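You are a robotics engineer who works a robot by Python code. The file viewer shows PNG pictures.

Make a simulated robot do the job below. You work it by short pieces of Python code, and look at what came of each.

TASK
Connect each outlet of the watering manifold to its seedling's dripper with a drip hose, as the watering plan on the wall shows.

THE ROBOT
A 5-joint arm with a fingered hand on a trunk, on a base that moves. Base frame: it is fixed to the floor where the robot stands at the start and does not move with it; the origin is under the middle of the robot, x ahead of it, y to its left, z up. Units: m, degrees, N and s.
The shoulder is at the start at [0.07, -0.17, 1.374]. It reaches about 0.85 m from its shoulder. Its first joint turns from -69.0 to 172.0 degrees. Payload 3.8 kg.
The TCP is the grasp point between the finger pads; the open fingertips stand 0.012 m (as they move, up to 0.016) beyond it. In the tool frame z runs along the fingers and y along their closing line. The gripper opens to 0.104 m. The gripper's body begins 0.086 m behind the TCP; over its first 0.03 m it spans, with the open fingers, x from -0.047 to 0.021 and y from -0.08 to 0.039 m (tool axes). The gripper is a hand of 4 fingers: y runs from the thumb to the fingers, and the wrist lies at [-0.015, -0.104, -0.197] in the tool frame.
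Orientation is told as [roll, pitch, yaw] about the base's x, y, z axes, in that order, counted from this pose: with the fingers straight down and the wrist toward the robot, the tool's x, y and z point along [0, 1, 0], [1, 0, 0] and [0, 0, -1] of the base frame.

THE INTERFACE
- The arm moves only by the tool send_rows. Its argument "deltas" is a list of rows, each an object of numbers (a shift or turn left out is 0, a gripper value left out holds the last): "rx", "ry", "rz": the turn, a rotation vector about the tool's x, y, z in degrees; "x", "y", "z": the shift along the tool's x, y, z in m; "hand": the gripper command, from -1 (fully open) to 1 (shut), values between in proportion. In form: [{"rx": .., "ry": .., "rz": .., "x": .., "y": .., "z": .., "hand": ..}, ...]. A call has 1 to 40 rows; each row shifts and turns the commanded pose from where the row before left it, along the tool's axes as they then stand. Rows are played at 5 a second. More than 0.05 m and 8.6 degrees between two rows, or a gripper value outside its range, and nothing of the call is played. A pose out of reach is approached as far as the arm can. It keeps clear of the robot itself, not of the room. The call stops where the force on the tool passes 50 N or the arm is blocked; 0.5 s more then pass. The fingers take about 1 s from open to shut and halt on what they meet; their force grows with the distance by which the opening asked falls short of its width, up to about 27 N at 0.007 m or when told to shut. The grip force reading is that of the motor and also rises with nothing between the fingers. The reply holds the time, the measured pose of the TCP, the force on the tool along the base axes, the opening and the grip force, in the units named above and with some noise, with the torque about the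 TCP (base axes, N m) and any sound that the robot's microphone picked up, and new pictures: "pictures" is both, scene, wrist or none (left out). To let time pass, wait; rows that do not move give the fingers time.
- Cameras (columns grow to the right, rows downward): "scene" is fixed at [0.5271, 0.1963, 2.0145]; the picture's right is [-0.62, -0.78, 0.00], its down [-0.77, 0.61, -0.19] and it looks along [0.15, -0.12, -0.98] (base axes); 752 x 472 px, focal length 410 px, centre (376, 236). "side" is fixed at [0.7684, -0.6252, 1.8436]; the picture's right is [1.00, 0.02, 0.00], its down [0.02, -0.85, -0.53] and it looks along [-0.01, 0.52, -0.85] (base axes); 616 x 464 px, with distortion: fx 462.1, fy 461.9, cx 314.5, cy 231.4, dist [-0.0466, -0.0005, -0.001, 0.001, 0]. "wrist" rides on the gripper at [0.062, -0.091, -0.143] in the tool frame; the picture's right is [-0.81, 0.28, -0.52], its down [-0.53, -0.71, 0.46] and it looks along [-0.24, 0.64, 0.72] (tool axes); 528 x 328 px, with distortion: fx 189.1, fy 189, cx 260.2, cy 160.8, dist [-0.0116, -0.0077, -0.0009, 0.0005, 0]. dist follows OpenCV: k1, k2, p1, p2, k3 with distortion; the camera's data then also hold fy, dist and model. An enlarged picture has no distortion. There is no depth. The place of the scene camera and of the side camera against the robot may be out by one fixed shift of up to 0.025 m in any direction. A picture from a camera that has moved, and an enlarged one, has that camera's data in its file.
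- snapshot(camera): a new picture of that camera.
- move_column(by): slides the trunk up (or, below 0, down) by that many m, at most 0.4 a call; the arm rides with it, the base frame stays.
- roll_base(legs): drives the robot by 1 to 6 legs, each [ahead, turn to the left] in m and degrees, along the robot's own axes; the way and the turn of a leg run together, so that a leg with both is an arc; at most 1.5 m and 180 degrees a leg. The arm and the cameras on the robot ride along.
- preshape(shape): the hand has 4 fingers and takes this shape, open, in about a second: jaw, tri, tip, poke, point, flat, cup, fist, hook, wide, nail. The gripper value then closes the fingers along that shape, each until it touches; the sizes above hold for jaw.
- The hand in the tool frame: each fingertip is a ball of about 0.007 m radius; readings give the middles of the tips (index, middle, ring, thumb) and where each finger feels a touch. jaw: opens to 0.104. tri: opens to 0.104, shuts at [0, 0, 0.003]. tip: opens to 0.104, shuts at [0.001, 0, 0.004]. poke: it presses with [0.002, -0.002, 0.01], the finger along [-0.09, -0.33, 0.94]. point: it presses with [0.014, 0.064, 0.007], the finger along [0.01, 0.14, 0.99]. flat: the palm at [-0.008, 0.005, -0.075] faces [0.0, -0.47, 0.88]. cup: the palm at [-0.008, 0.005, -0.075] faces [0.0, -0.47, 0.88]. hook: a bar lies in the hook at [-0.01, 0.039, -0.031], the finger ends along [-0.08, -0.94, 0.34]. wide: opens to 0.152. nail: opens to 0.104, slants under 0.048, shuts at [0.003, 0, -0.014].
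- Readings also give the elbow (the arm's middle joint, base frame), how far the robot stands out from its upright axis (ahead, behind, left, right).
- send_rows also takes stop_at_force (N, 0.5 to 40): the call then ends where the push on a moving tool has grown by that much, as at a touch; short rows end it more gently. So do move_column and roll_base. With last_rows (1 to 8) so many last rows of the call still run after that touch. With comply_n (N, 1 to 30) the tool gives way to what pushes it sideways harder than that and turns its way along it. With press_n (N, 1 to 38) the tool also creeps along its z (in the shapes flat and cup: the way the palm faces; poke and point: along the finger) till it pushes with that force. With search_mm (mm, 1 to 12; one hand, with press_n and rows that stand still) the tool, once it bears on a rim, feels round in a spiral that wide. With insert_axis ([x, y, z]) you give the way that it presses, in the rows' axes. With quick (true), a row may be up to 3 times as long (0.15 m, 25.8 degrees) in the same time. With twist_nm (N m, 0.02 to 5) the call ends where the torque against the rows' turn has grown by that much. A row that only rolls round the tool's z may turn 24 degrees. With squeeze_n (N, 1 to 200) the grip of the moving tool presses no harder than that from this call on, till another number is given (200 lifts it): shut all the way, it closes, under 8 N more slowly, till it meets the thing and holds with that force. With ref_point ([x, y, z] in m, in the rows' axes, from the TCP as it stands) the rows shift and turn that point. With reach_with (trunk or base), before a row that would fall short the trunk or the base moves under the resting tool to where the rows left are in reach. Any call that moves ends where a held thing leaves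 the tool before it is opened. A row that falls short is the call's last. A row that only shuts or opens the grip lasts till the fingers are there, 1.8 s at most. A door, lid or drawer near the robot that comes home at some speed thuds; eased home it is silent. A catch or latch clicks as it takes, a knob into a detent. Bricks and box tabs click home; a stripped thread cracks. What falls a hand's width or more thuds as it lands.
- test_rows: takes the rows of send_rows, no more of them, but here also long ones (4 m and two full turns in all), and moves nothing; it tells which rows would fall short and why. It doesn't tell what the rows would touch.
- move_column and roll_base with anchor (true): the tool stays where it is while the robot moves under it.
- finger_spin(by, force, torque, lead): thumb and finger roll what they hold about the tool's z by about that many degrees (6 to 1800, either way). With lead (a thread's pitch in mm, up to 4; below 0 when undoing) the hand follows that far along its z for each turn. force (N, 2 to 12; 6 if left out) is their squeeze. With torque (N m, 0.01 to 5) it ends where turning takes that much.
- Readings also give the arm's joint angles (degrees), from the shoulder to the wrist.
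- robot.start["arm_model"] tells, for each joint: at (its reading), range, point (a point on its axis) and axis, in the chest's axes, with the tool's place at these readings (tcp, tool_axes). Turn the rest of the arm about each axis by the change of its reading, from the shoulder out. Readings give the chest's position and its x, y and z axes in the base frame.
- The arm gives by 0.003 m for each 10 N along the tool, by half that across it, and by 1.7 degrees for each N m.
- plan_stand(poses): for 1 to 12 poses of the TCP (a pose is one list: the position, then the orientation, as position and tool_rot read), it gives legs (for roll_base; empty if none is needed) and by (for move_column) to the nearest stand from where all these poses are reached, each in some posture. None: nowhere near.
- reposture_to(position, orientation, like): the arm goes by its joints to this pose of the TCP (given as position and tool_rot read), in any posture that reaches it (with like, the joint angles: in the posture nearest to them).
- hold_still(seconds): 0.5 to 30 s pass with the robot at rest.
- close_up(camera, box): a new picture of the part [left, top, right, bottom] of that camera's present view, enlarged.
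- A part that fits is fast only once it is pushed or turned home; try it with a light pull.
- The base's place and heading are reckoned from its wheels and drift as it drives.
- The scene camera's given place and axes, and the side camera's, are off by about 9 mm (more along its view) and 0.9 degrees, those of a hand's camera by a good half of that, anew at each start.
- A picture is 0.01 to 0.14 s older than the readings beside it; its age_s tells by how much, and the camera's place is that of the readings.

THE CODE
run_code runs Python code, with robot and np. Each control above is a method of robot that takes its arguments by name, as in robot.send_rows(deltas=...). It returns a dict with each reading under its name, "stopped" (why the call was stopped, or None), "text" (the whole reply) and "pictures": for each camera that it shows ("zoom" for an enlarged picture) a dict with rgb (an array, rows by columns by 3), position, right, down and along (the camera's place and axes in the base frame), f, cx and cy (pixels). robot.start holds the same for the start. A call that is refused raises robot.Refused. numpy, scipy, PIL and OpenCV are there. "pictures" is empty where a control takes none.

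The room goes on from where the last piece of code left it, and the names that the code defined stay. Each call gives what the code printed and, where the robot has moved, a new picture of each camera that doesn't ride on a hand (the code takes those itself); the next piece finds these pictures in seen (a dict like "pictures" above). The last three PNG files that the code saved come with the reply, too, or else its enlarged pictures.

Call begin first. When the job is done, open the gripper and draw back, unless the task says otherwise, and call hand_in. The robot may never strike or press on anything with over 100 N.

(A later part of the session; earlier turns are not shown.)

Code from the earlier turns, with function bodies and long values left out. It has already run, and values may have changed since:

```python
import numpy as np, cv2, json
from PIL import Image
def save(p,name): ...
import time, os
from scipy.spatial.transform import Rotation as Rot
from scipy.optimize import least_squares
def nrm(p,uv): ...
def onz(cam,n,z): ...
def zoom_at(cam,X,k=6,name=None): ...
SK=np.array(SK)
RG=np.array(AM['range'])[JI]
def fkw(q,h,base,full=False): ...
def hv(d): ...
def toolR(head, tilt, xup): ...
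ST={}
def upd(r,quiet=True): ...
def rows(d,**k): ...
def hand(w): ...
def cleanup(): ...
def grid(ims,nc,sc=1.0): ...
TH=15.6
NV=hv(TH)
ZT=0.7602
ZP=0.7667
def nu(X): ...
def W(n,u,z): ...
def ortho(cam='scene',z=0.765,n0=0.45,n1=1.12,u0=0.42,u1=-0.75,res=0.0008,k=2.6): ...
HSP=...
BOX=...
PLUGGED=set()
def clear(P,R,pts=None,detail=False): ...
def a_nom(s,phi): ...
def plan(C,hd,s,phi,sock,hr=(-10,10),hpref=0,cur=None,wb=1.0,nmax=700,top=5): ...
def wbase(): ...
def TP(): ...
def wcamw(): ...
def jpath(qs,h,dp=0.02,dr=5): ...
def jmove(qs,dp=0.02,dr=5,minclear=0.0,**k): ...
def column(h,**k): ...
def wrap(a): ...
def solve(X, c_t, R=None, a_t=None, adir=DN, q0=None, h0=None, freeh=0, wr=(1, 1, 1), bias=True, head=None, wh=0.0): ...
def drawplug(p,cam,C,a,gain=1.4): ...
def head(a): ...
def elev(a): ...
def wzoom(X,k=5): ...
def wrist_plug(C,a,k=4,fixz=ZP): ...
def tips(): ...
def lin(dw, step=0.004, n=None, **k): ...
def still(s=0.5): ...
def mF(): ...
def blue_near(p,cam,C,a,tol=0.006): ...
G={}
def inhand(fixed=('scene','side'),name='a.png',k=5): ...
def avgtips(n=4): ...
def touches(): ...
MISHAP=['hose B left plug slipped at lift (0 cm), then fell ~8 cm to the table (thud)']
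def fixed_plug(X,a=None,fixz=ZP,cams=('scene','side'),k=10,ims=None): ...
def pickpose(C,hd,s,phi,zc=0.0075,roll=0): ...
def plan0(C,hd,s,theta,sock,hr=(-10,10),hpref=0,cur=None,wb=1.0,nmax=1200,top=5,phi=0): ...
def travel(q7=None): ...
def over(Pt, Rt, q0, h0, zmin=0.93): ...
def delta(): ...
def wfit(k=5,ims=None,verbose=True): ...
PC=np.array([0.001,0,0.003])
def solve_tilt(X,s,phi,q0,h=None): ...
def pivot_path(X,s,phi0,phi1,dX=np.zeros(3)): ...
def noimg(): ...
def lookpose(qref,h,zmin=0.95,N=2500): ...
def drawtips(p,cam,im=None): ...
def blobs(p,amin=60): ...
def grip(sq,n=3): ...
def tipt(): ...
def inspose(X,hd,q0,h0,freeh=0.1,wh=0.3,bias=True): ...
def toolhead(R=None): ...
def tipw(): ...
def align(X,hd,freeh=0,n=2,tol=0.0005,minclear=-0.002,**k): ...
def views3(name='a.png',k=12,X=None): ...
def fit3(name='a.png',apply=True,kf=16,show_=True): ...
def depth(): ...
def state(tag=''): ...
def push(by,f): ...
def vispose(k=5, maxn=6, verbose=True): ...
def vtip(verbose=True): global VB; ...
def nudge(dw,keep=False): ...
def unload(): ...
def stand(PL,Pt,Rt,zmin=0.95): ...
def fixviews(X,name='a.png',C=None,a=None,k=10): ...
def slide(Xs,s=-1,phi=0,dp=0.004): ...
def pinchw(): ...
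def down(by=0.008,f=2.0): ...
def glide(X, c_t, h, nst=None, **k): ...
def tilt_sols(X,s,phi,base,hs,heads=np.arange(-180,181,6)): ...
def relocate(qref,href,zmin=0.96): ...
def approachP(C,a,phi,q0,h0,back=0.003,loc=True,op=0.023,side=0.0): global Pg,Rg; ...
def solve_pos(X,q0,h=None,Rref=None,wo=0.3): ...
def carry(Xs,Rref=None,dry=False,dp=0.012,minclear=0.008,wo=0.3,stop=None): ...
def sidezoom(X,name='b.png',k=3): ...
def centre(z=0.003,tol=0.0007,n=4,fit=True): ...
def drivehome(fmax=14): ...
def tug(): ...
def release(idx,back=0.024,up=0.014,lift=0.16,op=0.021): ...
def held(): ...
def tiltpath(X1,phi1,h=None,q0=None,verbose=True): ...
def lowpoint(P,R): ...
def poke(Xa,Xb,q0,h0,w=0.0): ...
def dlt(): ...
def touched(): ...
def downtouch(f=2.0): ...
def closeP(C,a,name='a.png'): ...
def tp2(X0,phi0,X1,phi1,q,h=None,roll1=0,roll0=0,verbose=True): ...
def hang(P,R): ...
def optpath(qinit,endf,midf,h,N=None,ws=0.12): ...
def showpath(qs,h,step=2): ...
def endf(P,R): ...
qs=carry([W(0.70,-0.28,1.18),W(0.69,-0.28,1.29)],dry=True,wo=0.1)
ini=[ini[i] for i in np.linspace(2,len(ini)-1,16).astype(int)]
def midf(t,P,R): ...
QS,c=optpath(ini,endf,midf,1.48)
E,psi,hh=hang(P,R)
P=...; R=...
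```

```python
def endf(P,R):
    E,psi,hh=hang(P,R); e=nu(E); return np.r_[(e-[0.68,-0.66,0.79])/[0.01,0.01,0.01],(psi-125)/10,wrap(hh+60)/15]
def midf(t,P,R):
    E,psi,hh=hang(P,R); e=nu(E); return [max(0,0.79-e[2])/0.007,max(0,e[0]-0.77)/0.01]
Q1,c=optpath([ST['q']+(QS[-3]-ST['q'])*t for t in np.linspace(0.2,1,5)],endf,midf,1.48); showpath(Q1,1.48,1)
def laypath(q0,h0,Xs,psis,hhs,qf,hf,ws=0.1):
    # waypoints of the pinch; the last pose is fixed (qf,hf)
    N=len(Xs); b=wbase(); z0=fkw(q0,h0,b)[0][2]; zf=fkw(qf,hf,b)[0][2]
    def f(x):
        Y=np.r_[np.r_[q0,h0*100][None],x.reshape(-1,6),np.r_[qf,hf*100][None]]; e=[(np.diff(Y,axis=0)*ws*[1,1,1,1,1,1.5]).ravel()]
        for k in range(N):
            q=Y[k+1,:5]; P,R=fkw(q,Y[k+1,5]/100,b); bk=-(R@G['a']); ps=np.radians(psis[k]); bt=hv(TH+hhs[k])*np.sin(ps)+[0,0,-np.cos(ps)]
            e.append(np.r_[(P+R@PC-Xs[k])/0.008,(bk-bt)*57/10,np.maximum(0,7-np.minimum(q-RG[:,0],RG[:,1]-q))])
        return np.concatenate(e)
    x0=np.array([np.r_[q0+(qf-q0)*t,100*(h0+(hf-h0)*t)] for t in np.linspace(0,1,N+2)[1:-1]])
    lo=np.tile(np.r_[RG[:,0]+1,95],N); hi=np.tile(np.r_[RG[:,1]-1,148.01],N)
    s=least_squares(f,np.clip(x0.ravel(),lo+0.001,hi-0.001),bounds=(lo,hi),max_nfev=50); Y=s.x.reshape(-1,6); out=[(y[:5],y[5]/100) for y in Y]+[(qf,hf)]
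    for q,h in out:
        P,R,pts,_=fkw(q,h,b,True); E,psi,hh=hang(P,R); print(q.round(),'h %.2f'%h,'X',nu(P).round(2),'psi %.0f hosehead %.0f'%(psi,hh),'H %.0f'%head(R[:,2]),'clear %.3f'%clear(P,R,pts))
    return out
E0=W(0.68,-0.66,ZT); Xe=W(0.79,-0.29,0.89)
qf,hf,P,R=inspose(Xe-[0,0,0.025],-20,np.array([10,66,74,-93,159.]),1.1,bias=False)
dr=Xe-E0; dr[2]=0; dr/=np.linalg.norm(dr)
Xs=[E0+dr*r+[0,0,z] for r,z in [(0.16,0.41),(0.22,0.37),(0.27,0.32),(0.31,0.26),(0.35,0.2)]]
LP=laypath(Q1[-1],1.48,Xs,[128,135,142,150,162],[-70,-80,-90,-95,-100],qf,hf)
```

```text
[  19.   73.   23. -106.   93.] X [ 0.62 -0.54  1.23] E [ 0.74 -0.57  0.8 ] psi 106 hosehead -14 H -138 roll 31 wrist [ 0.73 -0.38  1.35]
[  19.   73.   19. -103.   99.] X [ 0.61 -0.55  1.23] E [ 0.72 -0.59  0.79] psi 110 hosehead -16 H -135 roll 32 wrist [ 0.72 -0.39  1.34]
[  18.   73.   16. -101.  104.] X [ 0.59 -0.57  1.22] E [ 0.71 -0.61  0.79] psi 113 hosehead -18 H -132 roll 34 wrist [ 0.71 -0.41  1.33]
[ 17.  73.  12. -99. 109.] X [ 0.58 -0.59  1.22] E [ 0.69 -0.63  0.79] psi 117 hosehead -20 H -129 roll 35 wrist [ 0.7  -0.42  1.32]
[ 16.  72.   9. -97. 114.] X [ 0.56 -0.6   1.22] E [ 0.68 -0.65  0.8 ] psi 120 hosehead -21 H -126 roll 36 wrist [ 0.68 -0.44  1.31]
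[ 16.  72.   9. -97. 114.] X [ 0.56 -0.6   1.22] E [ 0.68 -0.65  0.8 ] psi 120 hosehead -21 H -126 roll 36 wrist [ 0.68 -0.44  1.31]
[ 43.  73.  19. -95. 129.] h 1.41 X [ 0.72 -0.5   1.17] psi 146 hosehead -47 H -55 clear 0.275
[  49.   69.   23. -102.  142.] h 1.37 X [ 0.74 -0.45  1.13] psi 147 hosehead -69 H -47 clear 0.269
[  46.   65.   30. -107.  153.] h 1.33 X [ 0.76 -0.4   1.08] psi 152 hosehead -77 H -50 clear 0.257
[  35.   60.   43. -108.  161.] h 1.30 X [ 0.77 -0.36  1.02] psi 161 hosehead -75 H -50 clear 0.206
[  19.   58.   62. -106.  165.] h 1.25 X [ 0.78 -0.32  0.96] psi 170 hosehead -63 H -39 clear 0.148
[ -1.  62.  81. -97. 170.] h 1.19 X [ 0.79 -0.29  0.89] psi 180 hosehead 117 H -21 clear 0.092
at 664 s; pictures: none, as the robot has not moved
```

```python
def runlay(LP,dp=0.012):
    for q,h in LP:
        dh=h-ST['h']
        column(ST['h']+dh/2); jmove([q],dp=dp,dr=4,minclear=0.01); column(h); still(0.5)
        assert held()
jmove(Q1,dp=0.012,dr=4,minclear=0.05); still(1.5); wfit()
column(1.445); still()
runlay(LP[:2]); wfit()
sidezoom(W(0.7,-0.55,0.9),'a.png',2); cleanup()
```

```text
hand c [-1.7  0.1  3.7] ay 0.010 theta -73.0 good 0.41 bad 0.08 | el -19.6 head 147 | w 10.9 g 11.8 delta idx -1.5 th 0.9 along -2.8
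hand c [-1.6 -0.1  4.6] ay 0.021 theta -76.2 good 0.63 bad 0.00 | el -39.2 head 115 | w 10.0 g 12.2 delta idx -0.5 th 1.5 along -3.1
at 682 s; pictures: scene, side, a.png
```

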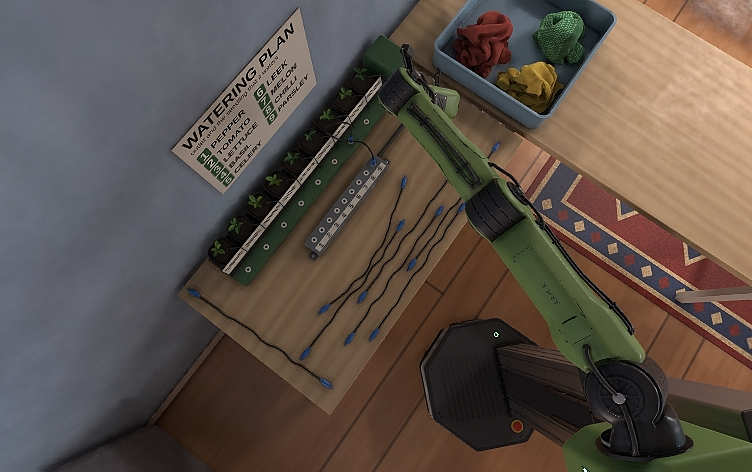

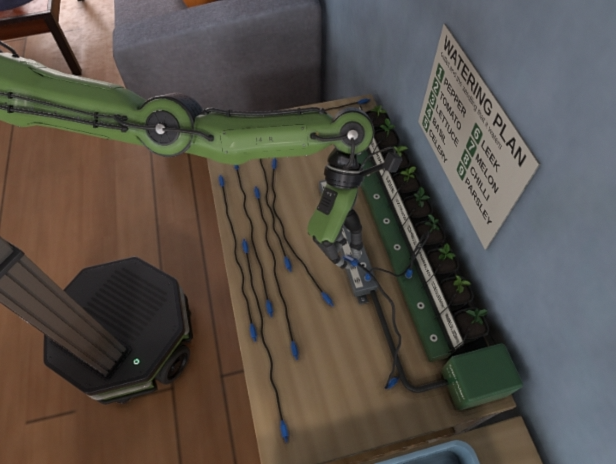

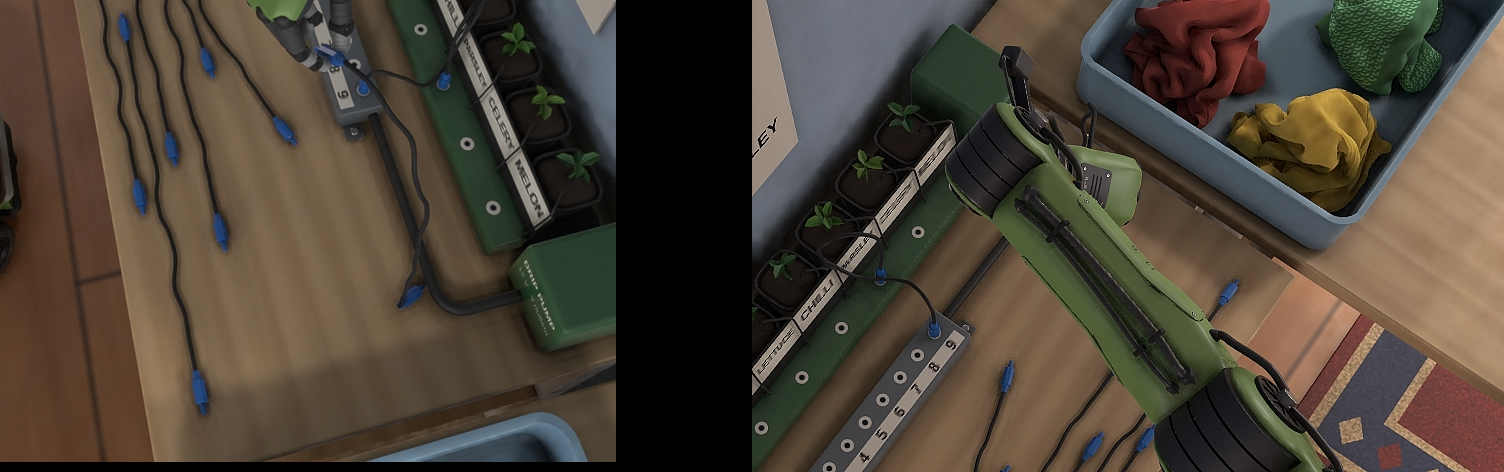

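```python
X=W(0.80,-0.60,0.78)
save(grid([zoom_at('side',X,6),zoom_at('scene',X,6),robot.snapshot(camera='wrist')['pictures']['wrist']],3),'a.png'); cleanup()
p=zoom_at('side',X,6)
for b in blobs(p,200): print(b['c'],b['a'],nu(onz('side',nrm(p,b['c'])[0],0.775)))
print(nu(pinchw()),ST['q'],ST['h']); cleanup()
```

```text
[352.2875 208.5331] 2341 [ 0.821  -0.5962  0.775 ]
[ 0.741  -0.4454  1.1291] [  49.1   69.4   23.  -102.2  141.8] 1.3701
at 682 s; pictures: none, as the robot has not moved
```

View /tmp/a.png

```text
The path /tmp/a.png does not exist. Please provide a valid path.
```

```python
print(os.getcwd()); im=np.array(Image.open('a.png')); save(im,'b.png')
```

```text
/workdir/runs/start0
at 682 s; pictures: none, as the robot has not moved
```

View /workdir/runs/start0/a.png

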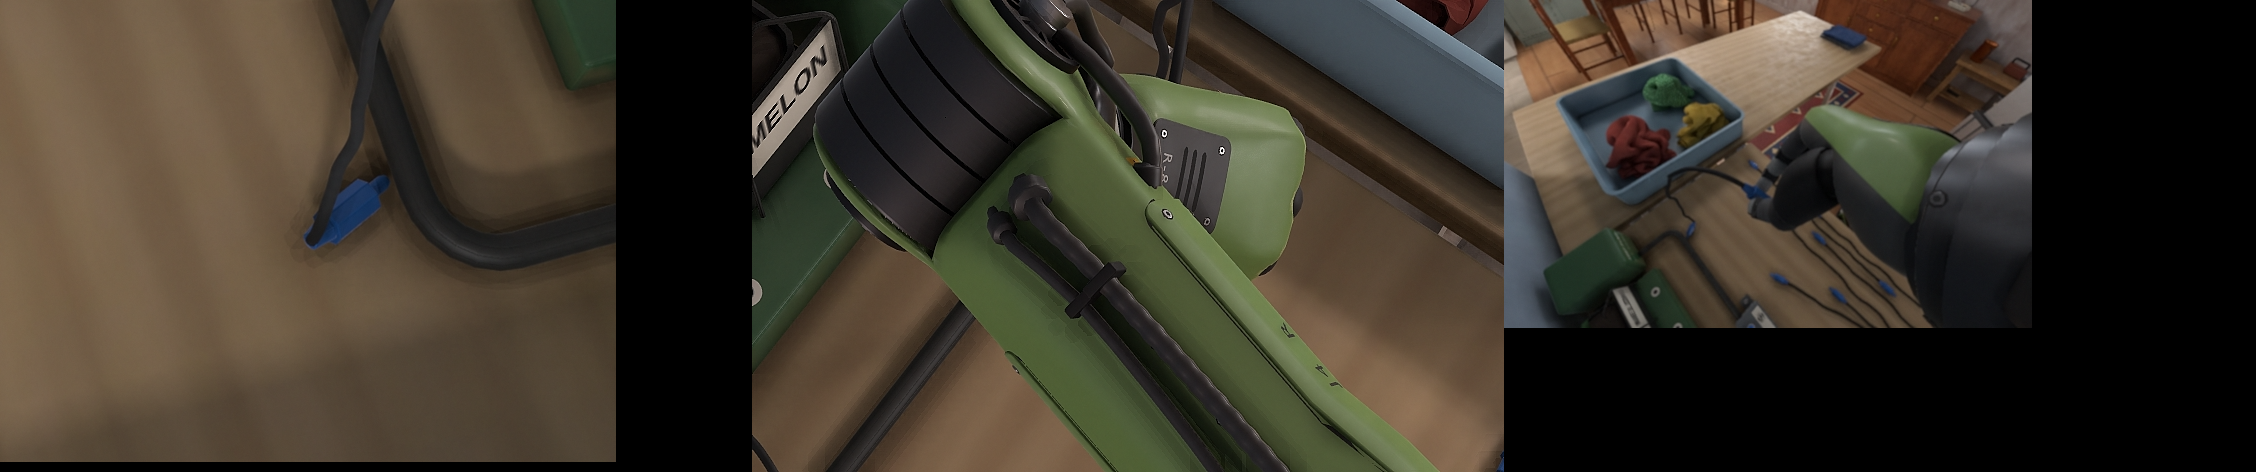

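```python
def endf(P,R):
    E,psi,hh=hang(P,R); e=nu(E); return np.r_[(e-[0.66,-0.68,0.79])/[0.01,0.01,0.01],max(0,psi-75)/5]
def midf(t,P,R):
    E,psi,hh=hang(P,R); e=nu(E); return [max(0,psi-(125-50*min(1,t*2)))/5,max(0,e[0]-0.80)/0.01,max(0,0.78-e[2])/0.007]
Q1,c=optpath([ST['q']+(np.array([5,74,30,-100,70.])-ST['q'])*t for t in np.linspace(0.15,1,7)],endf,midf,1.48); showpath(Q1,1.48,1)
aS=a_nom(-1,90-58); aK=G['a'].copy(); G['a']=aS
E0=W(0.66,-0.68,ZT); Xe=W(0.78,-0.28,0.89)
qf,hf,P,R=inspose(Xe-[0,0,0.025],-18,np.array([10,66,74,-93,159.]),1.1,bias=False); G['a']=aK
dr=Xe-E0; dr[2]=0; dr/=np.linalg.norm(dr)
Xs=[E0+dr*r+[0,0,z] for r,z in [(0.12,0.44),(0.20,0.39),(0.27,0.33),(0.33,0.26),(0.37,0.2),(0.39,0.16)]]
LP=laypath(Q1[-1],1.48,Xs,[75,80,88,100,120,140],[-10,-15,-20,-25,-30,-30],qf,hf)
```

```text
[  40.   71.   17. -106.  121.] X [ 0.66 -0.48  1.21] E [ 0.75 -0.57  0.78] psi 112 hosehead -47 H -104 roll 12 wrist [ 0.75 -0.35  1.38]
[  31.   74.   13. -108.  104.] X [ 0.6  -0.53  1.23] E [ 0.68 -0.6   0.78] psi 98 hosehead -40 H -146 roll 23 wrist [ 0.72 -0.4   1.37]
[  22.   75.   10. -108.   90.] X [ 0.55 -0.56  1.24] E [ 0.63 -0.62  0.78] psi 85 hosehead -37 H -160 roll 30 wrist [ 0.7  -0.43  1.36]
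[  16.   76.    9. -105.   82.] X [ 0.53 -0.58  1.25] E [ 0.61 -0.64  0.78] psi 77 hosehead -34 H -160 roll 34 wrist [ 0.68 -0.45  1.34]
[ 11.  75.   9. -99.  80.] X [ 0.53 -0.61  1.25] E [ 0.62 -0.65  0.78] psi 76 hosehead -28 H -154 roll 36 wrist [ 0.68 -0.46  1.33]
[  8.  75.  10. -93.  79.] X [ 0.55 -0.63  1.26] E [ 0.64 -0.67  0.78] psi 75 hosehead -22 H -147 roll 38 wrist [ 0.67 -0.46  1.33]
[  5.  76.  11. -86.  79.] X [ 0.56 -0.65  1.26] E [ 0.66 -0.68  0.79] psi 76 hosehead -15 H -139 roll 40 wrist [ 0.67 -0.46  1.33]
[  5.  76.  11. -86.  79.] X [ 0.56 -0.65  1.26] E [ 0.66 -0.68  0.79] psi 76 hosehead -15 H -139 roll 40 wrist [ 0.67 -0.46  1.33]
[ 15.  74.  27. -87.  82.] h 1.44 X [ 0.69 -0.56  1.2 ] psi 88 hosehead 1 H -118 clear 0.282
[ 23.  70.  33. -95.  88.] h 1.42 X [ 0.71 -0.49  1.15] psi 95 hosehead -3 H -116 clear 0.258
[  28.   65.   37. -101.  100.] h 1.38 X [ 0.73 -0.42  1.09] psi 104 hosehead -10 H -103 clear 0.243
[  28.   60.   44. -105.  115.] h 1.33 X [ 0.75 -0.36  1.02] psi 114 hosehead -15 H -72 clear 0.207
[  22.   57.   54. -106.  134.] h 1.29 X [ 0.76 -0.32  0.96] psi 129 hosehead -19 H -48 clear 0.152
[  11.   58.   68. -104.  153.] h 1.25 X [ 0.77 -0.31  0.92] psi 145 hosehead -19 H -34 clear 0.123
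[ -5.  63.  85. -98. 171.] h 1.19 X [ 0.78 -0.28  0.89] psi 162 hosehead -15 H -19 clear 0.101
at 682 s; pictures: none, as the robot has not moved
```

```python
jmove(Q1[:2],dp=0.012,dr=4,minclear=0.05); column(1.48); jmove(Q1[2:],dp=0.012,dr=4,minclear=0.05); still(1.5); wfit()
im1=zoom_at('side',W(0.68,-0.62,0.8),3)
column(1.44); still(0.5)
im2=zoom_at('side',W(0.68,-0.62,0.8),3)
save(grid([im1,im2,zoom_at('scene',W(0.68,-0.62,0.8),3)],3),'a.png'); cleanup()
```

```text
hand c [-2.5 -0.   4.1] ay 0.025 theta -88.5 good 0.46 bad 0.00 | el 23.2 head 157 | w 10.5 g 12.6 delta idx 0.5 th 0.8 along -4.2
at 696 s; pictures: scene, side
```

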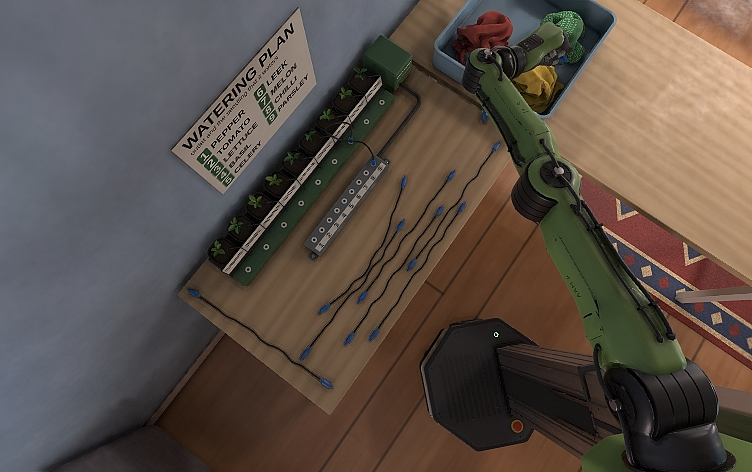

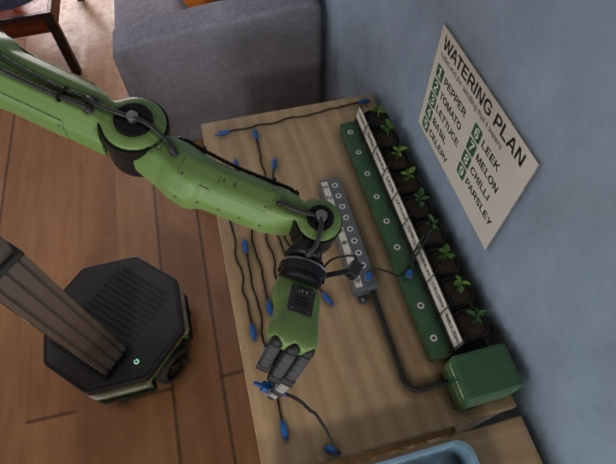

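```python
Xs=[E0+dr*r+[0,0,z] for r,z in [(0.08,0.44),(0.18,0.40),(0.26,0.34),(0.32,0.27),(0.37,0.2),(0.39,0.16)]]
LP=laypath(ST['q'],ST['h'],Xs,[62,66,72,85,105,125],[-15,-20,-25,-28,-30,-30],qf,hf)
runlay(LP[:4]); wfit()
sidezoom(W(0.7,-0.55,0.85),'a.png',2); cleanup()
```

```text
[  9.  77.  26. -84.  79.] h 1.41 X [ 0.68 -0.6   1.2 ] psi 74 hosehead -5 H -117 clear 0.294
[ 19.  72.  34. -95.  85.] h 1.41 X [ 0.71 -0.51  1.16] psi 81 hosehead -6 H -116 clear 0.264
[  26.   67.   39. -102.   97.] h 1.38 X [ 0.73 -0.43  1.1 ] psi 90 hosehead -11 H -106 clear 0.246
[  28.   62.   44. -105.  112.] h 1.33 X [ 0.75 -0.37  1.03] psi 101 hosehead -17 H -77 clear 0.217
[  23.   58.   54. -106.  132.] h 1.28 X [ 0.76 -0.32  0.96] psi 115 hosehead -21 H -49 clear 0.152
[  11.   58.   68. -104.  151.] h 1.24 X [ 0.77 -0.31  0.92] psi 132 hosehead -21 H -35 clear 0.123
[ -5.  63.  85. -98. 171.] h 1.19 X [ 0.78 -0.28  0.89] psi 149 hosehead -16 H -19 clear 0.102
hand c [-2.  -0.1  2.1] ay -0.003 theta -115.6 good 0.48 bad 0.08 | el 15.2 head 155 | w 11.9 g 12.0 delta idx -0.5 th 0.7 along -3.3
at 715 s; pictures: scene, side, a.png
```

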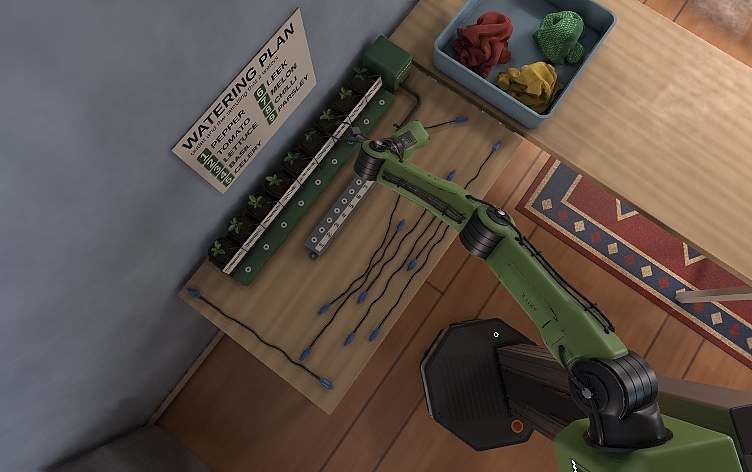

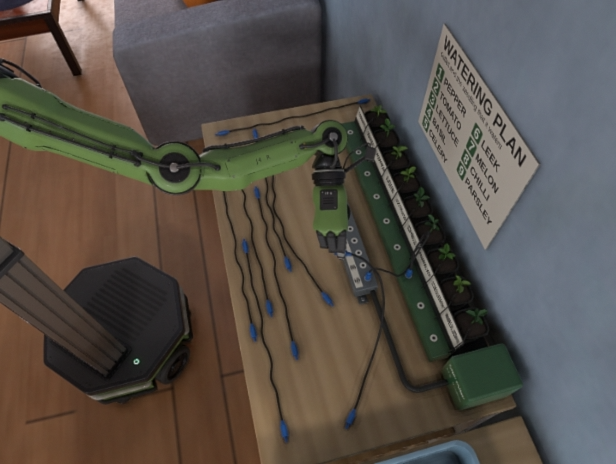

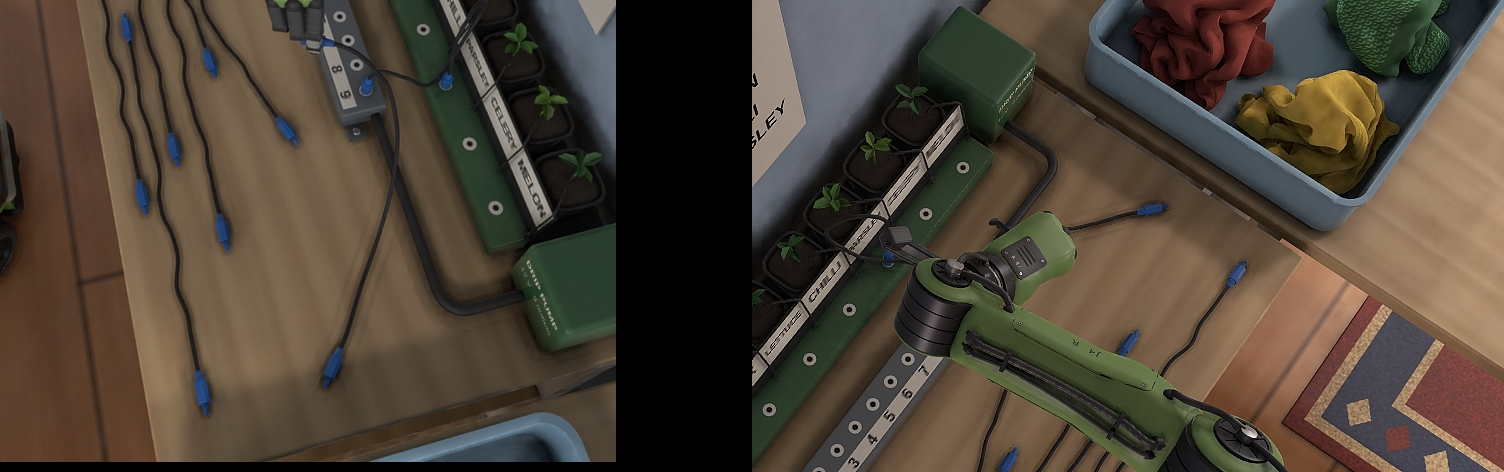

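```python
print(HSP.round(3)); print(BOX)
for phi in (10,0,-10,-20,-30):
  for H in (-20,0):
    R=toolR(TH+H+180,phi,-1)
    q,h,P,R1=solve(W(0.786,-0.27,0.784),PC,R=R,q0=np.array([40,55,45,-100,100.]),h0=1.1,freeh=0.02,bias=False)
    print(phi,H,q.round(),'h %.3f'%h,'err',np.degrees(Rot.from_matrix(R.T@R1).as_rotvec()).round(1),'xdir %.0f'%head(R1[:,0]),clear(*fkw(q,h,wbase(),True)[:3],True))
```

```text
[[ 0.003  0.024 -0.014  0.009]
 [ 0.005  0.03  -0.037  0.01 ]
 [ 0.007  0.031 -0.06   0.011]
 [ 0.008  0.03  -0.085  0.013]
 [-0.011  0.03  -0.031  0.01 ]
 [-0.011 -0.002 -0.028  0.008]
 [-0.03   0.029 -0.034  0.01 ]
 [-0.028  0.012 -0.035  0.008]
 [-0.027 -0.004 -0.036  0.008]
 [-0.032  0.027 -0.06   0.01 ]
 [-0.034  0.025 -0.085  0.013]
 [ 0.002 -0.026 -0.018  0.01 ]
 [ 0.003 -0.031 -0.034  0.011]
 [ 0.004 -0.035 -0.05   0.014]
 [ 0.005 -0.04  -0.08   0.018]
 [-0.014  0.    -0.105  0.032]
 [-0.014 -0.035 -0.125  0.033]
 [-0.015 -0.07  -0.152  0.04 ]
 [-0.015 -0.104 -0.197  0.045]
 [ 0.061 -0.095 -0.152  0.018]
 [ 0.035 -0.088 -0.15   0.012]]
[[ 0.497  1.08  -0.713  0.34   0.     0.76 ]
 [-0.5    1.08  -1.5   -0.72   0.     0.77 ]
 [ 0.42   0.92  -1.25  -0.78   0.     0.89 ]
 [ 0.799  0.86  -0.365 -0.005  0.     0.796]
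 [ 0.918  0.97  -0.575  0.197  0.     0.796]
 [ 0.968  1.09  -0.575  0.197  0.     0.873]
 [ 1.     1.09  -0.575  0.197  0.     0.96 ]
 [ 0.935  1.08  -0.71  -0.585  0.     0.9  ]
 [ 1.088  1.5   -2.     2.     0.     3.   ]]
10 -20 [  53.   57.   30. -103.   99.] h 1.078 err [ 5.9  9.4 -5. ] xdir -16 (np.float64(0.0029926212468440096), (np.int64(11), np.int64(3)))
10 0 [  46.   56.   37. -101.   84.] h 1.086 err [ 1.9  4.3 -2.3] xdir 2 (np.float64(0.00030461376402569386), (np.int64(0), np.int64(3)))
0 -20 [  48.   56.   34. -105.  106.] h 1.085 err [ 3.2  3.3 -1.7] xdir -18 (np.float64(0.0017527870677121974), (np.int64(11), np.int64(3)))
0 0 [ 40.  51.  29. -86.  96.] h 1.183 err [-0. -0.  0.] xdir -0 (np.float64(0.0030832800321629137), (np.int64(0), np.int64(3)))
-10 -20 [ 40.  52.  35. -97. 117.] h 1.148 err [-0. -0.  0.] xdir -20 (np.float64(0.0010455709917331617), (np.int64(11), np.int64(3)))
-10 0 [ 32.  47.  25. -70. 109.] h 1.265 err [-0. -0.  0.] xdir -0 (np.float64(0.0058804474368782285), (np.int64(0), np.int64(3)))
-20 -20 [ 29.  48.  38. -87. 131.] h 1.214 err [-0. -0.  0.] xdir -20 (np.float64(0.0028293784968031824), (np.int64(11), np.int64(3)))
-20 0 [ 22.  45.  33. -63. 122.] h 1.296 err [-0. -0.  0.] xdir -0 (np.float64(0.00856568103708665), (np.int64(0), np.int64(3)))
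-30 -20 [ 19.  49.  51. -88. 142.] h 1.210 err [-0.  0. -0.] xdir -20 (np.float64(0.004758883672119961), (np.int64(11), np.int64(3)))
-30 0 [  9.  47.  49. -65. 136.] h 1.282 err [-0.  0. -0.] xdir 0 (np.float64(0.011117284656222073), (np.int64(0), np.int64(3)))
at 715 s; pictures: none, as the robot has not moved
```

```python
Re=toolR(TH+180-3,-10,-1)
qe,he,P,R1=solve(W(0.786,-0.28,0.784),PC,R=Re,q0=np.array([32,47,25,-70,109.]),h0=1.26,freeh=0.02,bias=False); print(qe,he)
q1,_,P,R1=solve(W(0.806,-0.28,0.784),PC,R=Re,q0=qe,h0=he,bias=False); print(q1,np.degrees(Rot.from_matrix(Re.T@R1).as_rotvec()))
path=jpath([ST['q'],q1],1.39); showpath(path,1.39,max(1,len(path)//6))
column(1.36); jmove([(ST['q']+q1)/2],dp=0.012,dr=4,minclear=0.02); column(1.39); jmove([q1],dp=0.012,dr=4,minclear=0.02); column(he+0.06); still(); 
ims=[]; wfit(ims=ims); print(nu(pinchw()))
X=pinchw(); save(grid([zoom_at('side',X,5),cv2.resize(ims[0],None,fx=1.2,fy=1.2)],2),'a.png'); cleanup()
```

```text
[ 33.9134  47.9504  23.2925 -71.1558 109.845 ] 1.254293380442741
[ 36.7121  48.3572  18.0252 -62.5306 108.8239] [ 2.8833  4.0457 -2.1508]
[  27.   62.   44. -105.  112.] X [ 0.75 -0.37  1.09] E [ 0.84 -0.42  0.62] psi 75 hosehead -25 H -77 roll 15 wrist [ 0.76 -0.22  1.25]
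[ 29.  59.  40. -98. 112.] X [ 0.76 -0.36  1.06] E [ 0.86 -0.4   0.58] psi 75 hosehead -21 H -67 roll 12 wrist [ 0.76 -0.21  1.22]
[ 31.  57.  35. -90. 111.] X [ 0.78 -0.35  1.03] E [ 0.87 -0.38  0.55] psi 75 hosehead -16 H -53 roll 9 wrist [ 0.76 -0.21  1.2 ]
[ 32.  55.  30. -82. 110.] X [ 0.79 -0.34  0.99] E [ 0.88 -0.36  0.52] psi 75 hosehead -11 H -36 roll 5 wrist [ 0.76 -0.21  1.17]
[ 34.  52.  25. -74. 110.] X [ 0.8  -0.32  0.96] E [ 0.89 -0.33  0.49] psi 76 hosehead -7 H -16 roll 2 wrist [ 0.75 -0.2   1.15]
[ 36.  50.  20. -66. 109.] X [ 0.8  -0.29  0.94] E [ 0.9  -0.3   0.46] psi 78 hosehead -2 H 1 roll -1 wrist [ 0.75 -0.19  1.13]
[ 37.  48.  18. -63. 109.] X [ 0.8  -0.28  0.92] E [ 0.91 -0.28  0.45] psi 79 hosehead 0 H 9 roll -2 wrist [ 0.74 -0.18  1.11]
hand c [-2.4 -0.2  2.3] ay 0.021 theta -111.5 good 0.58 bad 0.00 | el 7.3 head -178 | w 11.7 g 12.4 delta idx -0.5 th 1.6 along -3.1
[ 0.8036 -0.2795  0.8401]
at 724 s; pictures: scene, side, a.png
```

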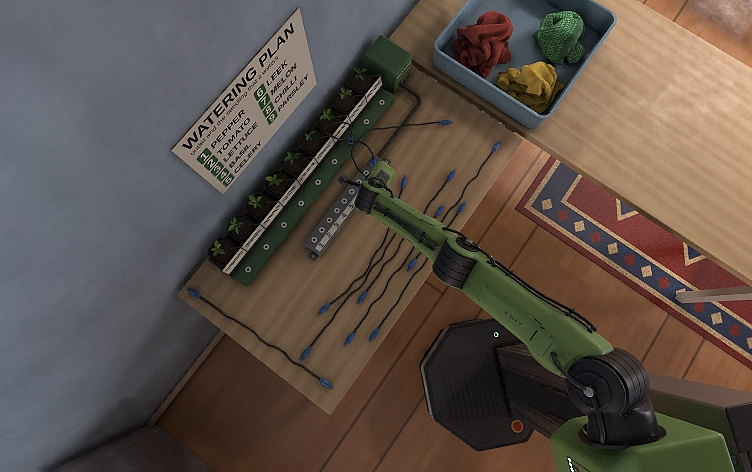

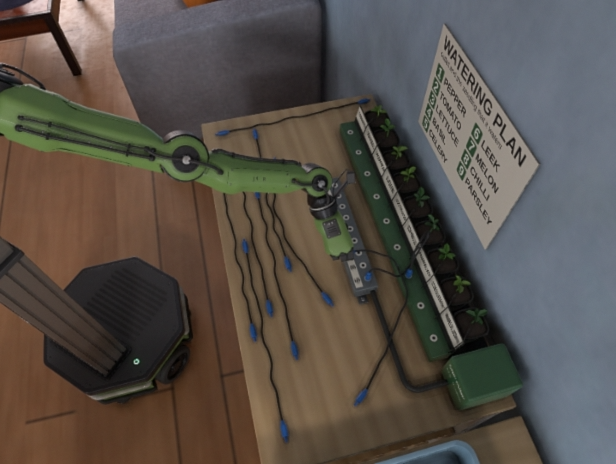

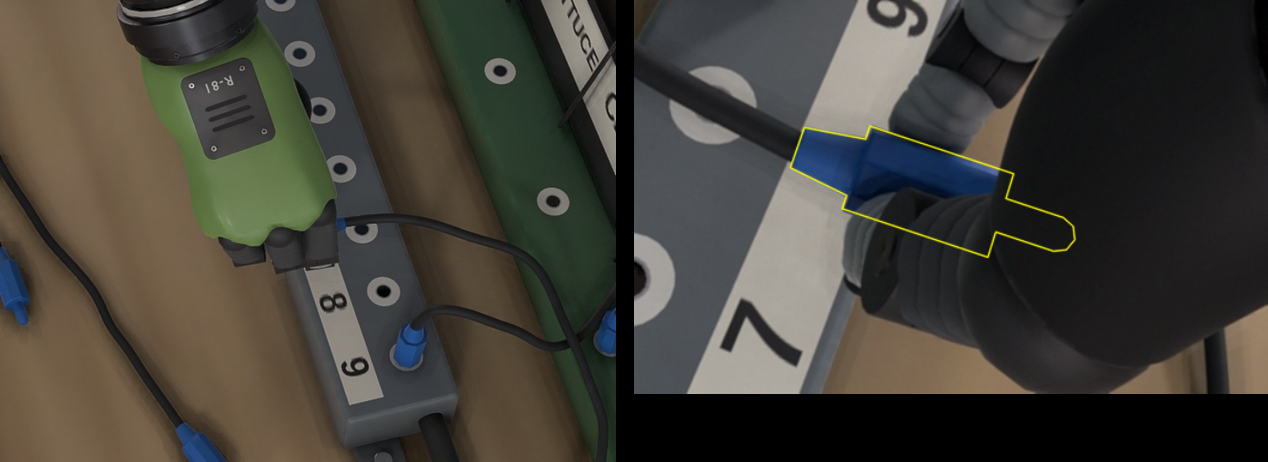

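```python
q1,_,P,R1=solve(W(0.785,-0.28,0.84),PC,R=Re,q0=qe); jmove([q1],dp=0.006,dr=2); still(); print(nu(pinchw()))
def fitbig(step=0):
    # refit with a few start angles, for large swings
    best=None; c0,a0=G['c'].copy(),G['a'].copy(); th0=np.arctan2(a0[0],a0[2])
    for d in step:
        th=th0+np.radians(d); G['a']=np.array([np.sin(th),0,np.cos(th)]); G['c']=PC+G['a']*0.003
        if wfit(verbose=False) is None: continue
        sc=G['good']-G['bad']
        if best is None or sc>best[0]: best=(sc,G['c'].copy(),G['a'].copy())
    G['c'],G['a']=best[1],best[2]; return wfit()
for z in (0.803,0.795,0.789):
    r=robot.move_column(by=float(z-pinchw()[2]),stop_at_force=3); upd(r); still(); print(nu(pinchw()),nu(mF())); touches(); fitbig((0,20))
    if r['stopped']: break
ims=[]; wfit(ims=ims); X=pinchw(); save(grid([zoom_at('side',X,5),cv2.resize(ims[0],None,fx=1.2,fy=1.2)],2),'a.png'); cleanup()
```

```text
[ 0.787  -0.2779  0.8417]
[ 0.7864 -0.2786  0.8028] [-0.5692 -0.1422  0.43  ]
touch [([0.6, 7.6, 3.0], 'z 42.5'), None, None, ([0.8, -6.6, 1.3], 'z 44.3')]
hand c [-2.3 -0.2  2.4] ay 0.003 theta -108.2 good 0.63 bad 0.00 | el 7.9 head 177 | w 11.7 g 12.7 delta idx -0.7 th 1.6 along -3.0
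[ 0.7857 -0.279   0.794 ] [-0.5143  0.0917  0.61  ]
touch [([1.6, 5.5, 2.7], 'z 34.2'), None, None, ([-0.2, -8.2, 1.9], 'z 34.8')]
hand c [-2.  -0.2  7.5] ay 0.007 theta -68.2 good 0.61 bad 0.00 | el -32.1 head 177 | w 11.0 g 12.1 delta idx 2.7 th 4.2 along -4.5
t 733.8 P [ 0.8301 -0.0653  0.7916] rot [10.2, 0.3, -77.7] q [ 34.1  47.9  22.7 -70.4 109.8] h 1.2605 base [ 0.0228 -0.0186 61.2231] F [-1.5 -0.4  0. ] w 0.006 g 21.4 stop the force on the tool changed by as much as was asked; the commanded pose is now the measured one {'touch': [[0.0013, 0.0025, 0.0053], None, None, [-0.0045, -0.0083, 0.0062]]}
[ 0.786  -0.2787  0.7889] [-0.7027  0.1235  0.58  ]
touch [([0.7, 1.6, 4.3], 'z 27.4'), None, None, ([-3.4, -7.8, 6.9], 'z 24.1')]
hand c [-2.5 -0.2 10.5] ay -0.005 theta -171.3 good 0.23 bad 0.14 | el 71.1 head 177 | w 5.7 g 12.0 delta idx 5.8 th -2.2 along 8.7
hand c [-2.6 -0.3 10.6] ay -0.014 theta -171.5 good 0.23 bad 0.14 | el 71.3 head 176 | w 5.7 g 12.0 delta idx 5.9 th -2.1 along 8.9
at 734 s; pictures: scene, side, a.png
```

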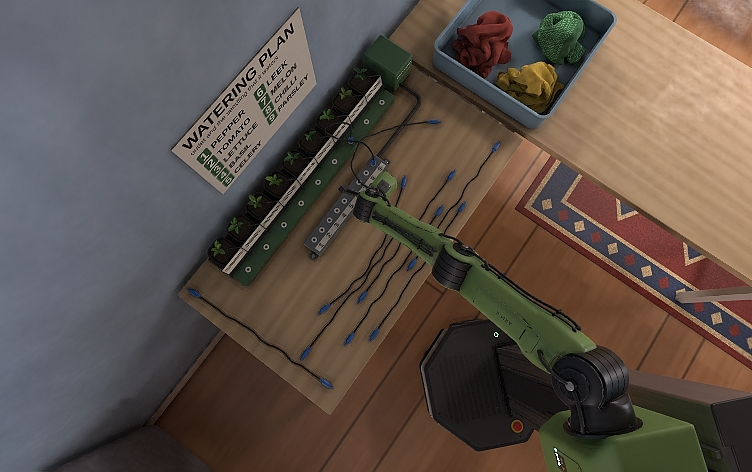

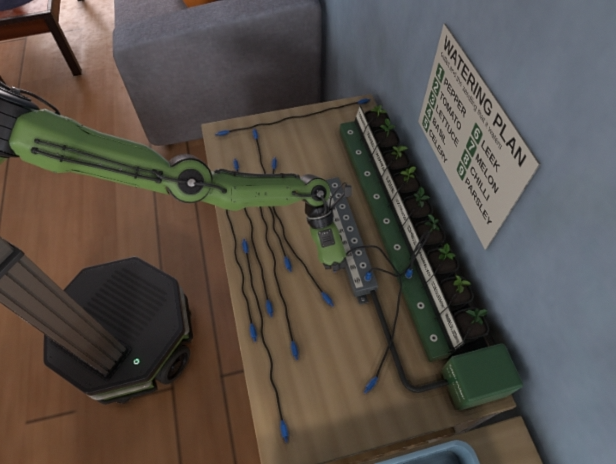

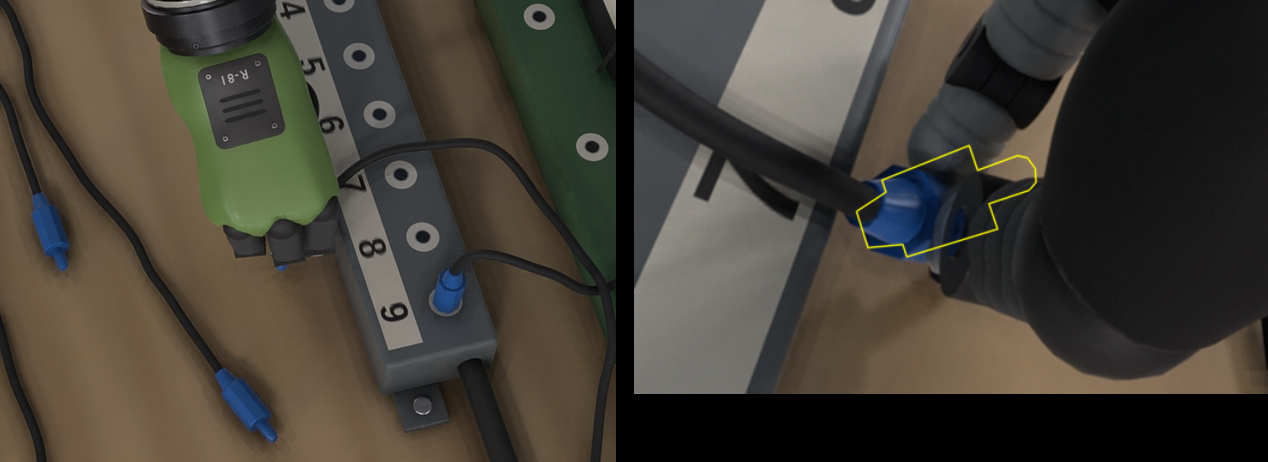

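```python
P,R=TP(); best=None
for th in (-20,-45,-65):
  for dz in (0.004,0.009):
    G['a']=np.array([np.sin(np.radians(th)),0,np.cos(np.radians(th))]); G['c']=PC+G['a']*0.005+dz*np.array([0.5,0,0.5])
    wfit()
    if best is None or G['good']-G['bad']>best[0]: best=(G['good']-G['bad'],G['c'].copy(),G['a'].copy())
G['c'],G['a']=best[1:]; C1=P+R@G['c']; a1=R@G['a']; print(nu(C1),tips())
fixviews(C1,'a.png',C1,a1,k=12); cleanup()
```

```text
hand c [-0.4 -0.2 22.7] ay 0.013 theta 16.7 good 0.20 bad 0.10 | el -63.1 head -4 | w 5.7 g 12.0 delta idx 8.3 th 0.7 along -20.7
hand c [-0.4 -0.2 22.7] ay 0.011 theta 15.8 good 0.19 bad 0.10 | el -64.0 head -4 | w 5.7 g 12.0 delta idx 7.9 th 0.3 along -20.8
hand c [-0.4 -0.2 22.6] ay 0.018 theta 15.5 good 0.19 bad 0.10 | el -64.3 head -5 | w 5.7 g 12.0 delta idx 7.9 th 0.2 along -20.7
hand c [ 5.9 -0.2 16.5] ay -0.009 theta -85.9 good 0.27 bad 0.11 | el -14.3 head 177 | w 5.7 g 12.0 delta idx 14.5 th 16.4 along 6.8
hand c [-5.7 -0.2 20.6] ay 0.013 theta -68.3 good 0.17 bad 0.09 | el -31.9 head 178 | w 5.7 g 12.0 delta idx 14.2 th 18.5 along -10.4
hand c [ 5.3 -0.3 21.2] ay -0.010 theta -116.3 good 0.29 bad 0.04 | el 16.1 head 177 | w 5.7 g 12.0 delta idx 15.6 th 13.1 along 15.3
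[ 0.7934 -0.2787  0.7718] (array([0.0021, 0.0052, 0.0022]), array([-0.0062, -0.0068,  0.0009]))
at 734 s; pictures: a.png
```

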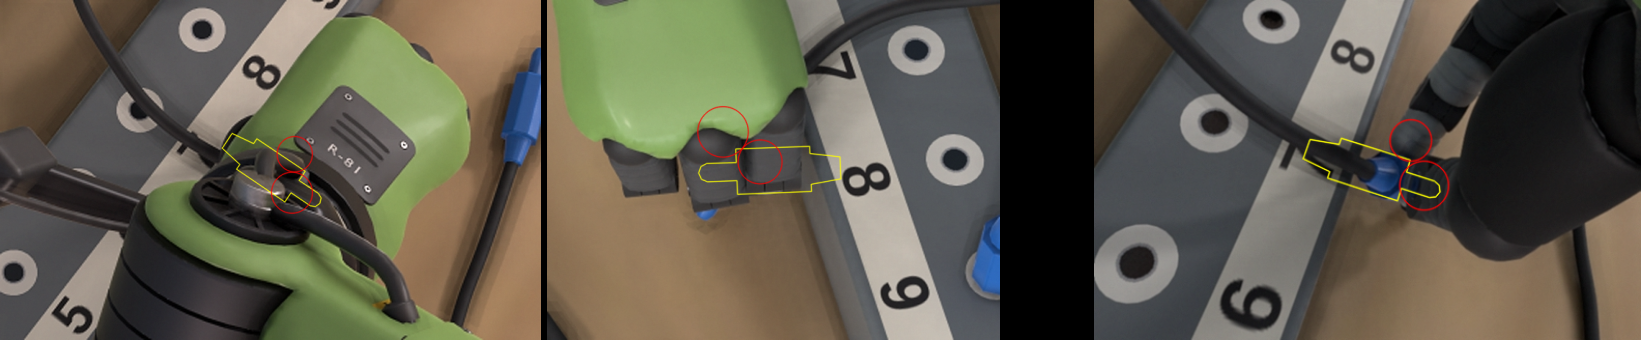

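```python
q1,_,P,R1=solve(pinchw()-NV*0.006,PC,R=TP()[1]); jmove([q1],dp=0.003,dr=2,minclear=-0.005); still()
r=robot.move_column(by=-0.008,stop_at_force=2); upd(r); still(); print(nu(pinchw()),ST['w'])
rows([{'hand':hand(0.012)},{},{'hand':hand(0.02)},{},{'hand':hand(0.028)},{},{}],squeeze_n=200); still(1); touches(); print(ST['r'].get('heard'))
upd(robot.move_column(by=0.06,stop_at_force=3)); column(1.46); still()
MISHAP.append('hose C stiff plug slid to the fingertips while I re-angled it on the manifold edge; let go about 1 cm above the table')
save(ortho(n0=0.45,n1=1.1,u0=0.1,u1=-0.75),'a.png'); sidezoom(W(0.8,-0.35,0.8),'b.png',3); cleanup()
```

```text
t 737.1 P [ 0.8248 -0.0663  0.7868] rot [9.0, -0.5, -78.2] q [ 33.2  47.8  24.2 -72.5 109.9] h 1.2558 base [ 0.024  -0.0189 61.2231] F [-0.1  0.2  1.2] w 0.0051 g 12.6 stop the force on the tool changed by as much as was asked; the commanded pose is now the measured one {'touch': [[-0.0001, 0.0008, 0.0057], None, None, [-0.0045, -0.0089, 0.0066]]}
[ 0.7803 -0.2784  0.7841] 0.0051
None
at 748 s; pictures: scene, side, a.png, b.png
```

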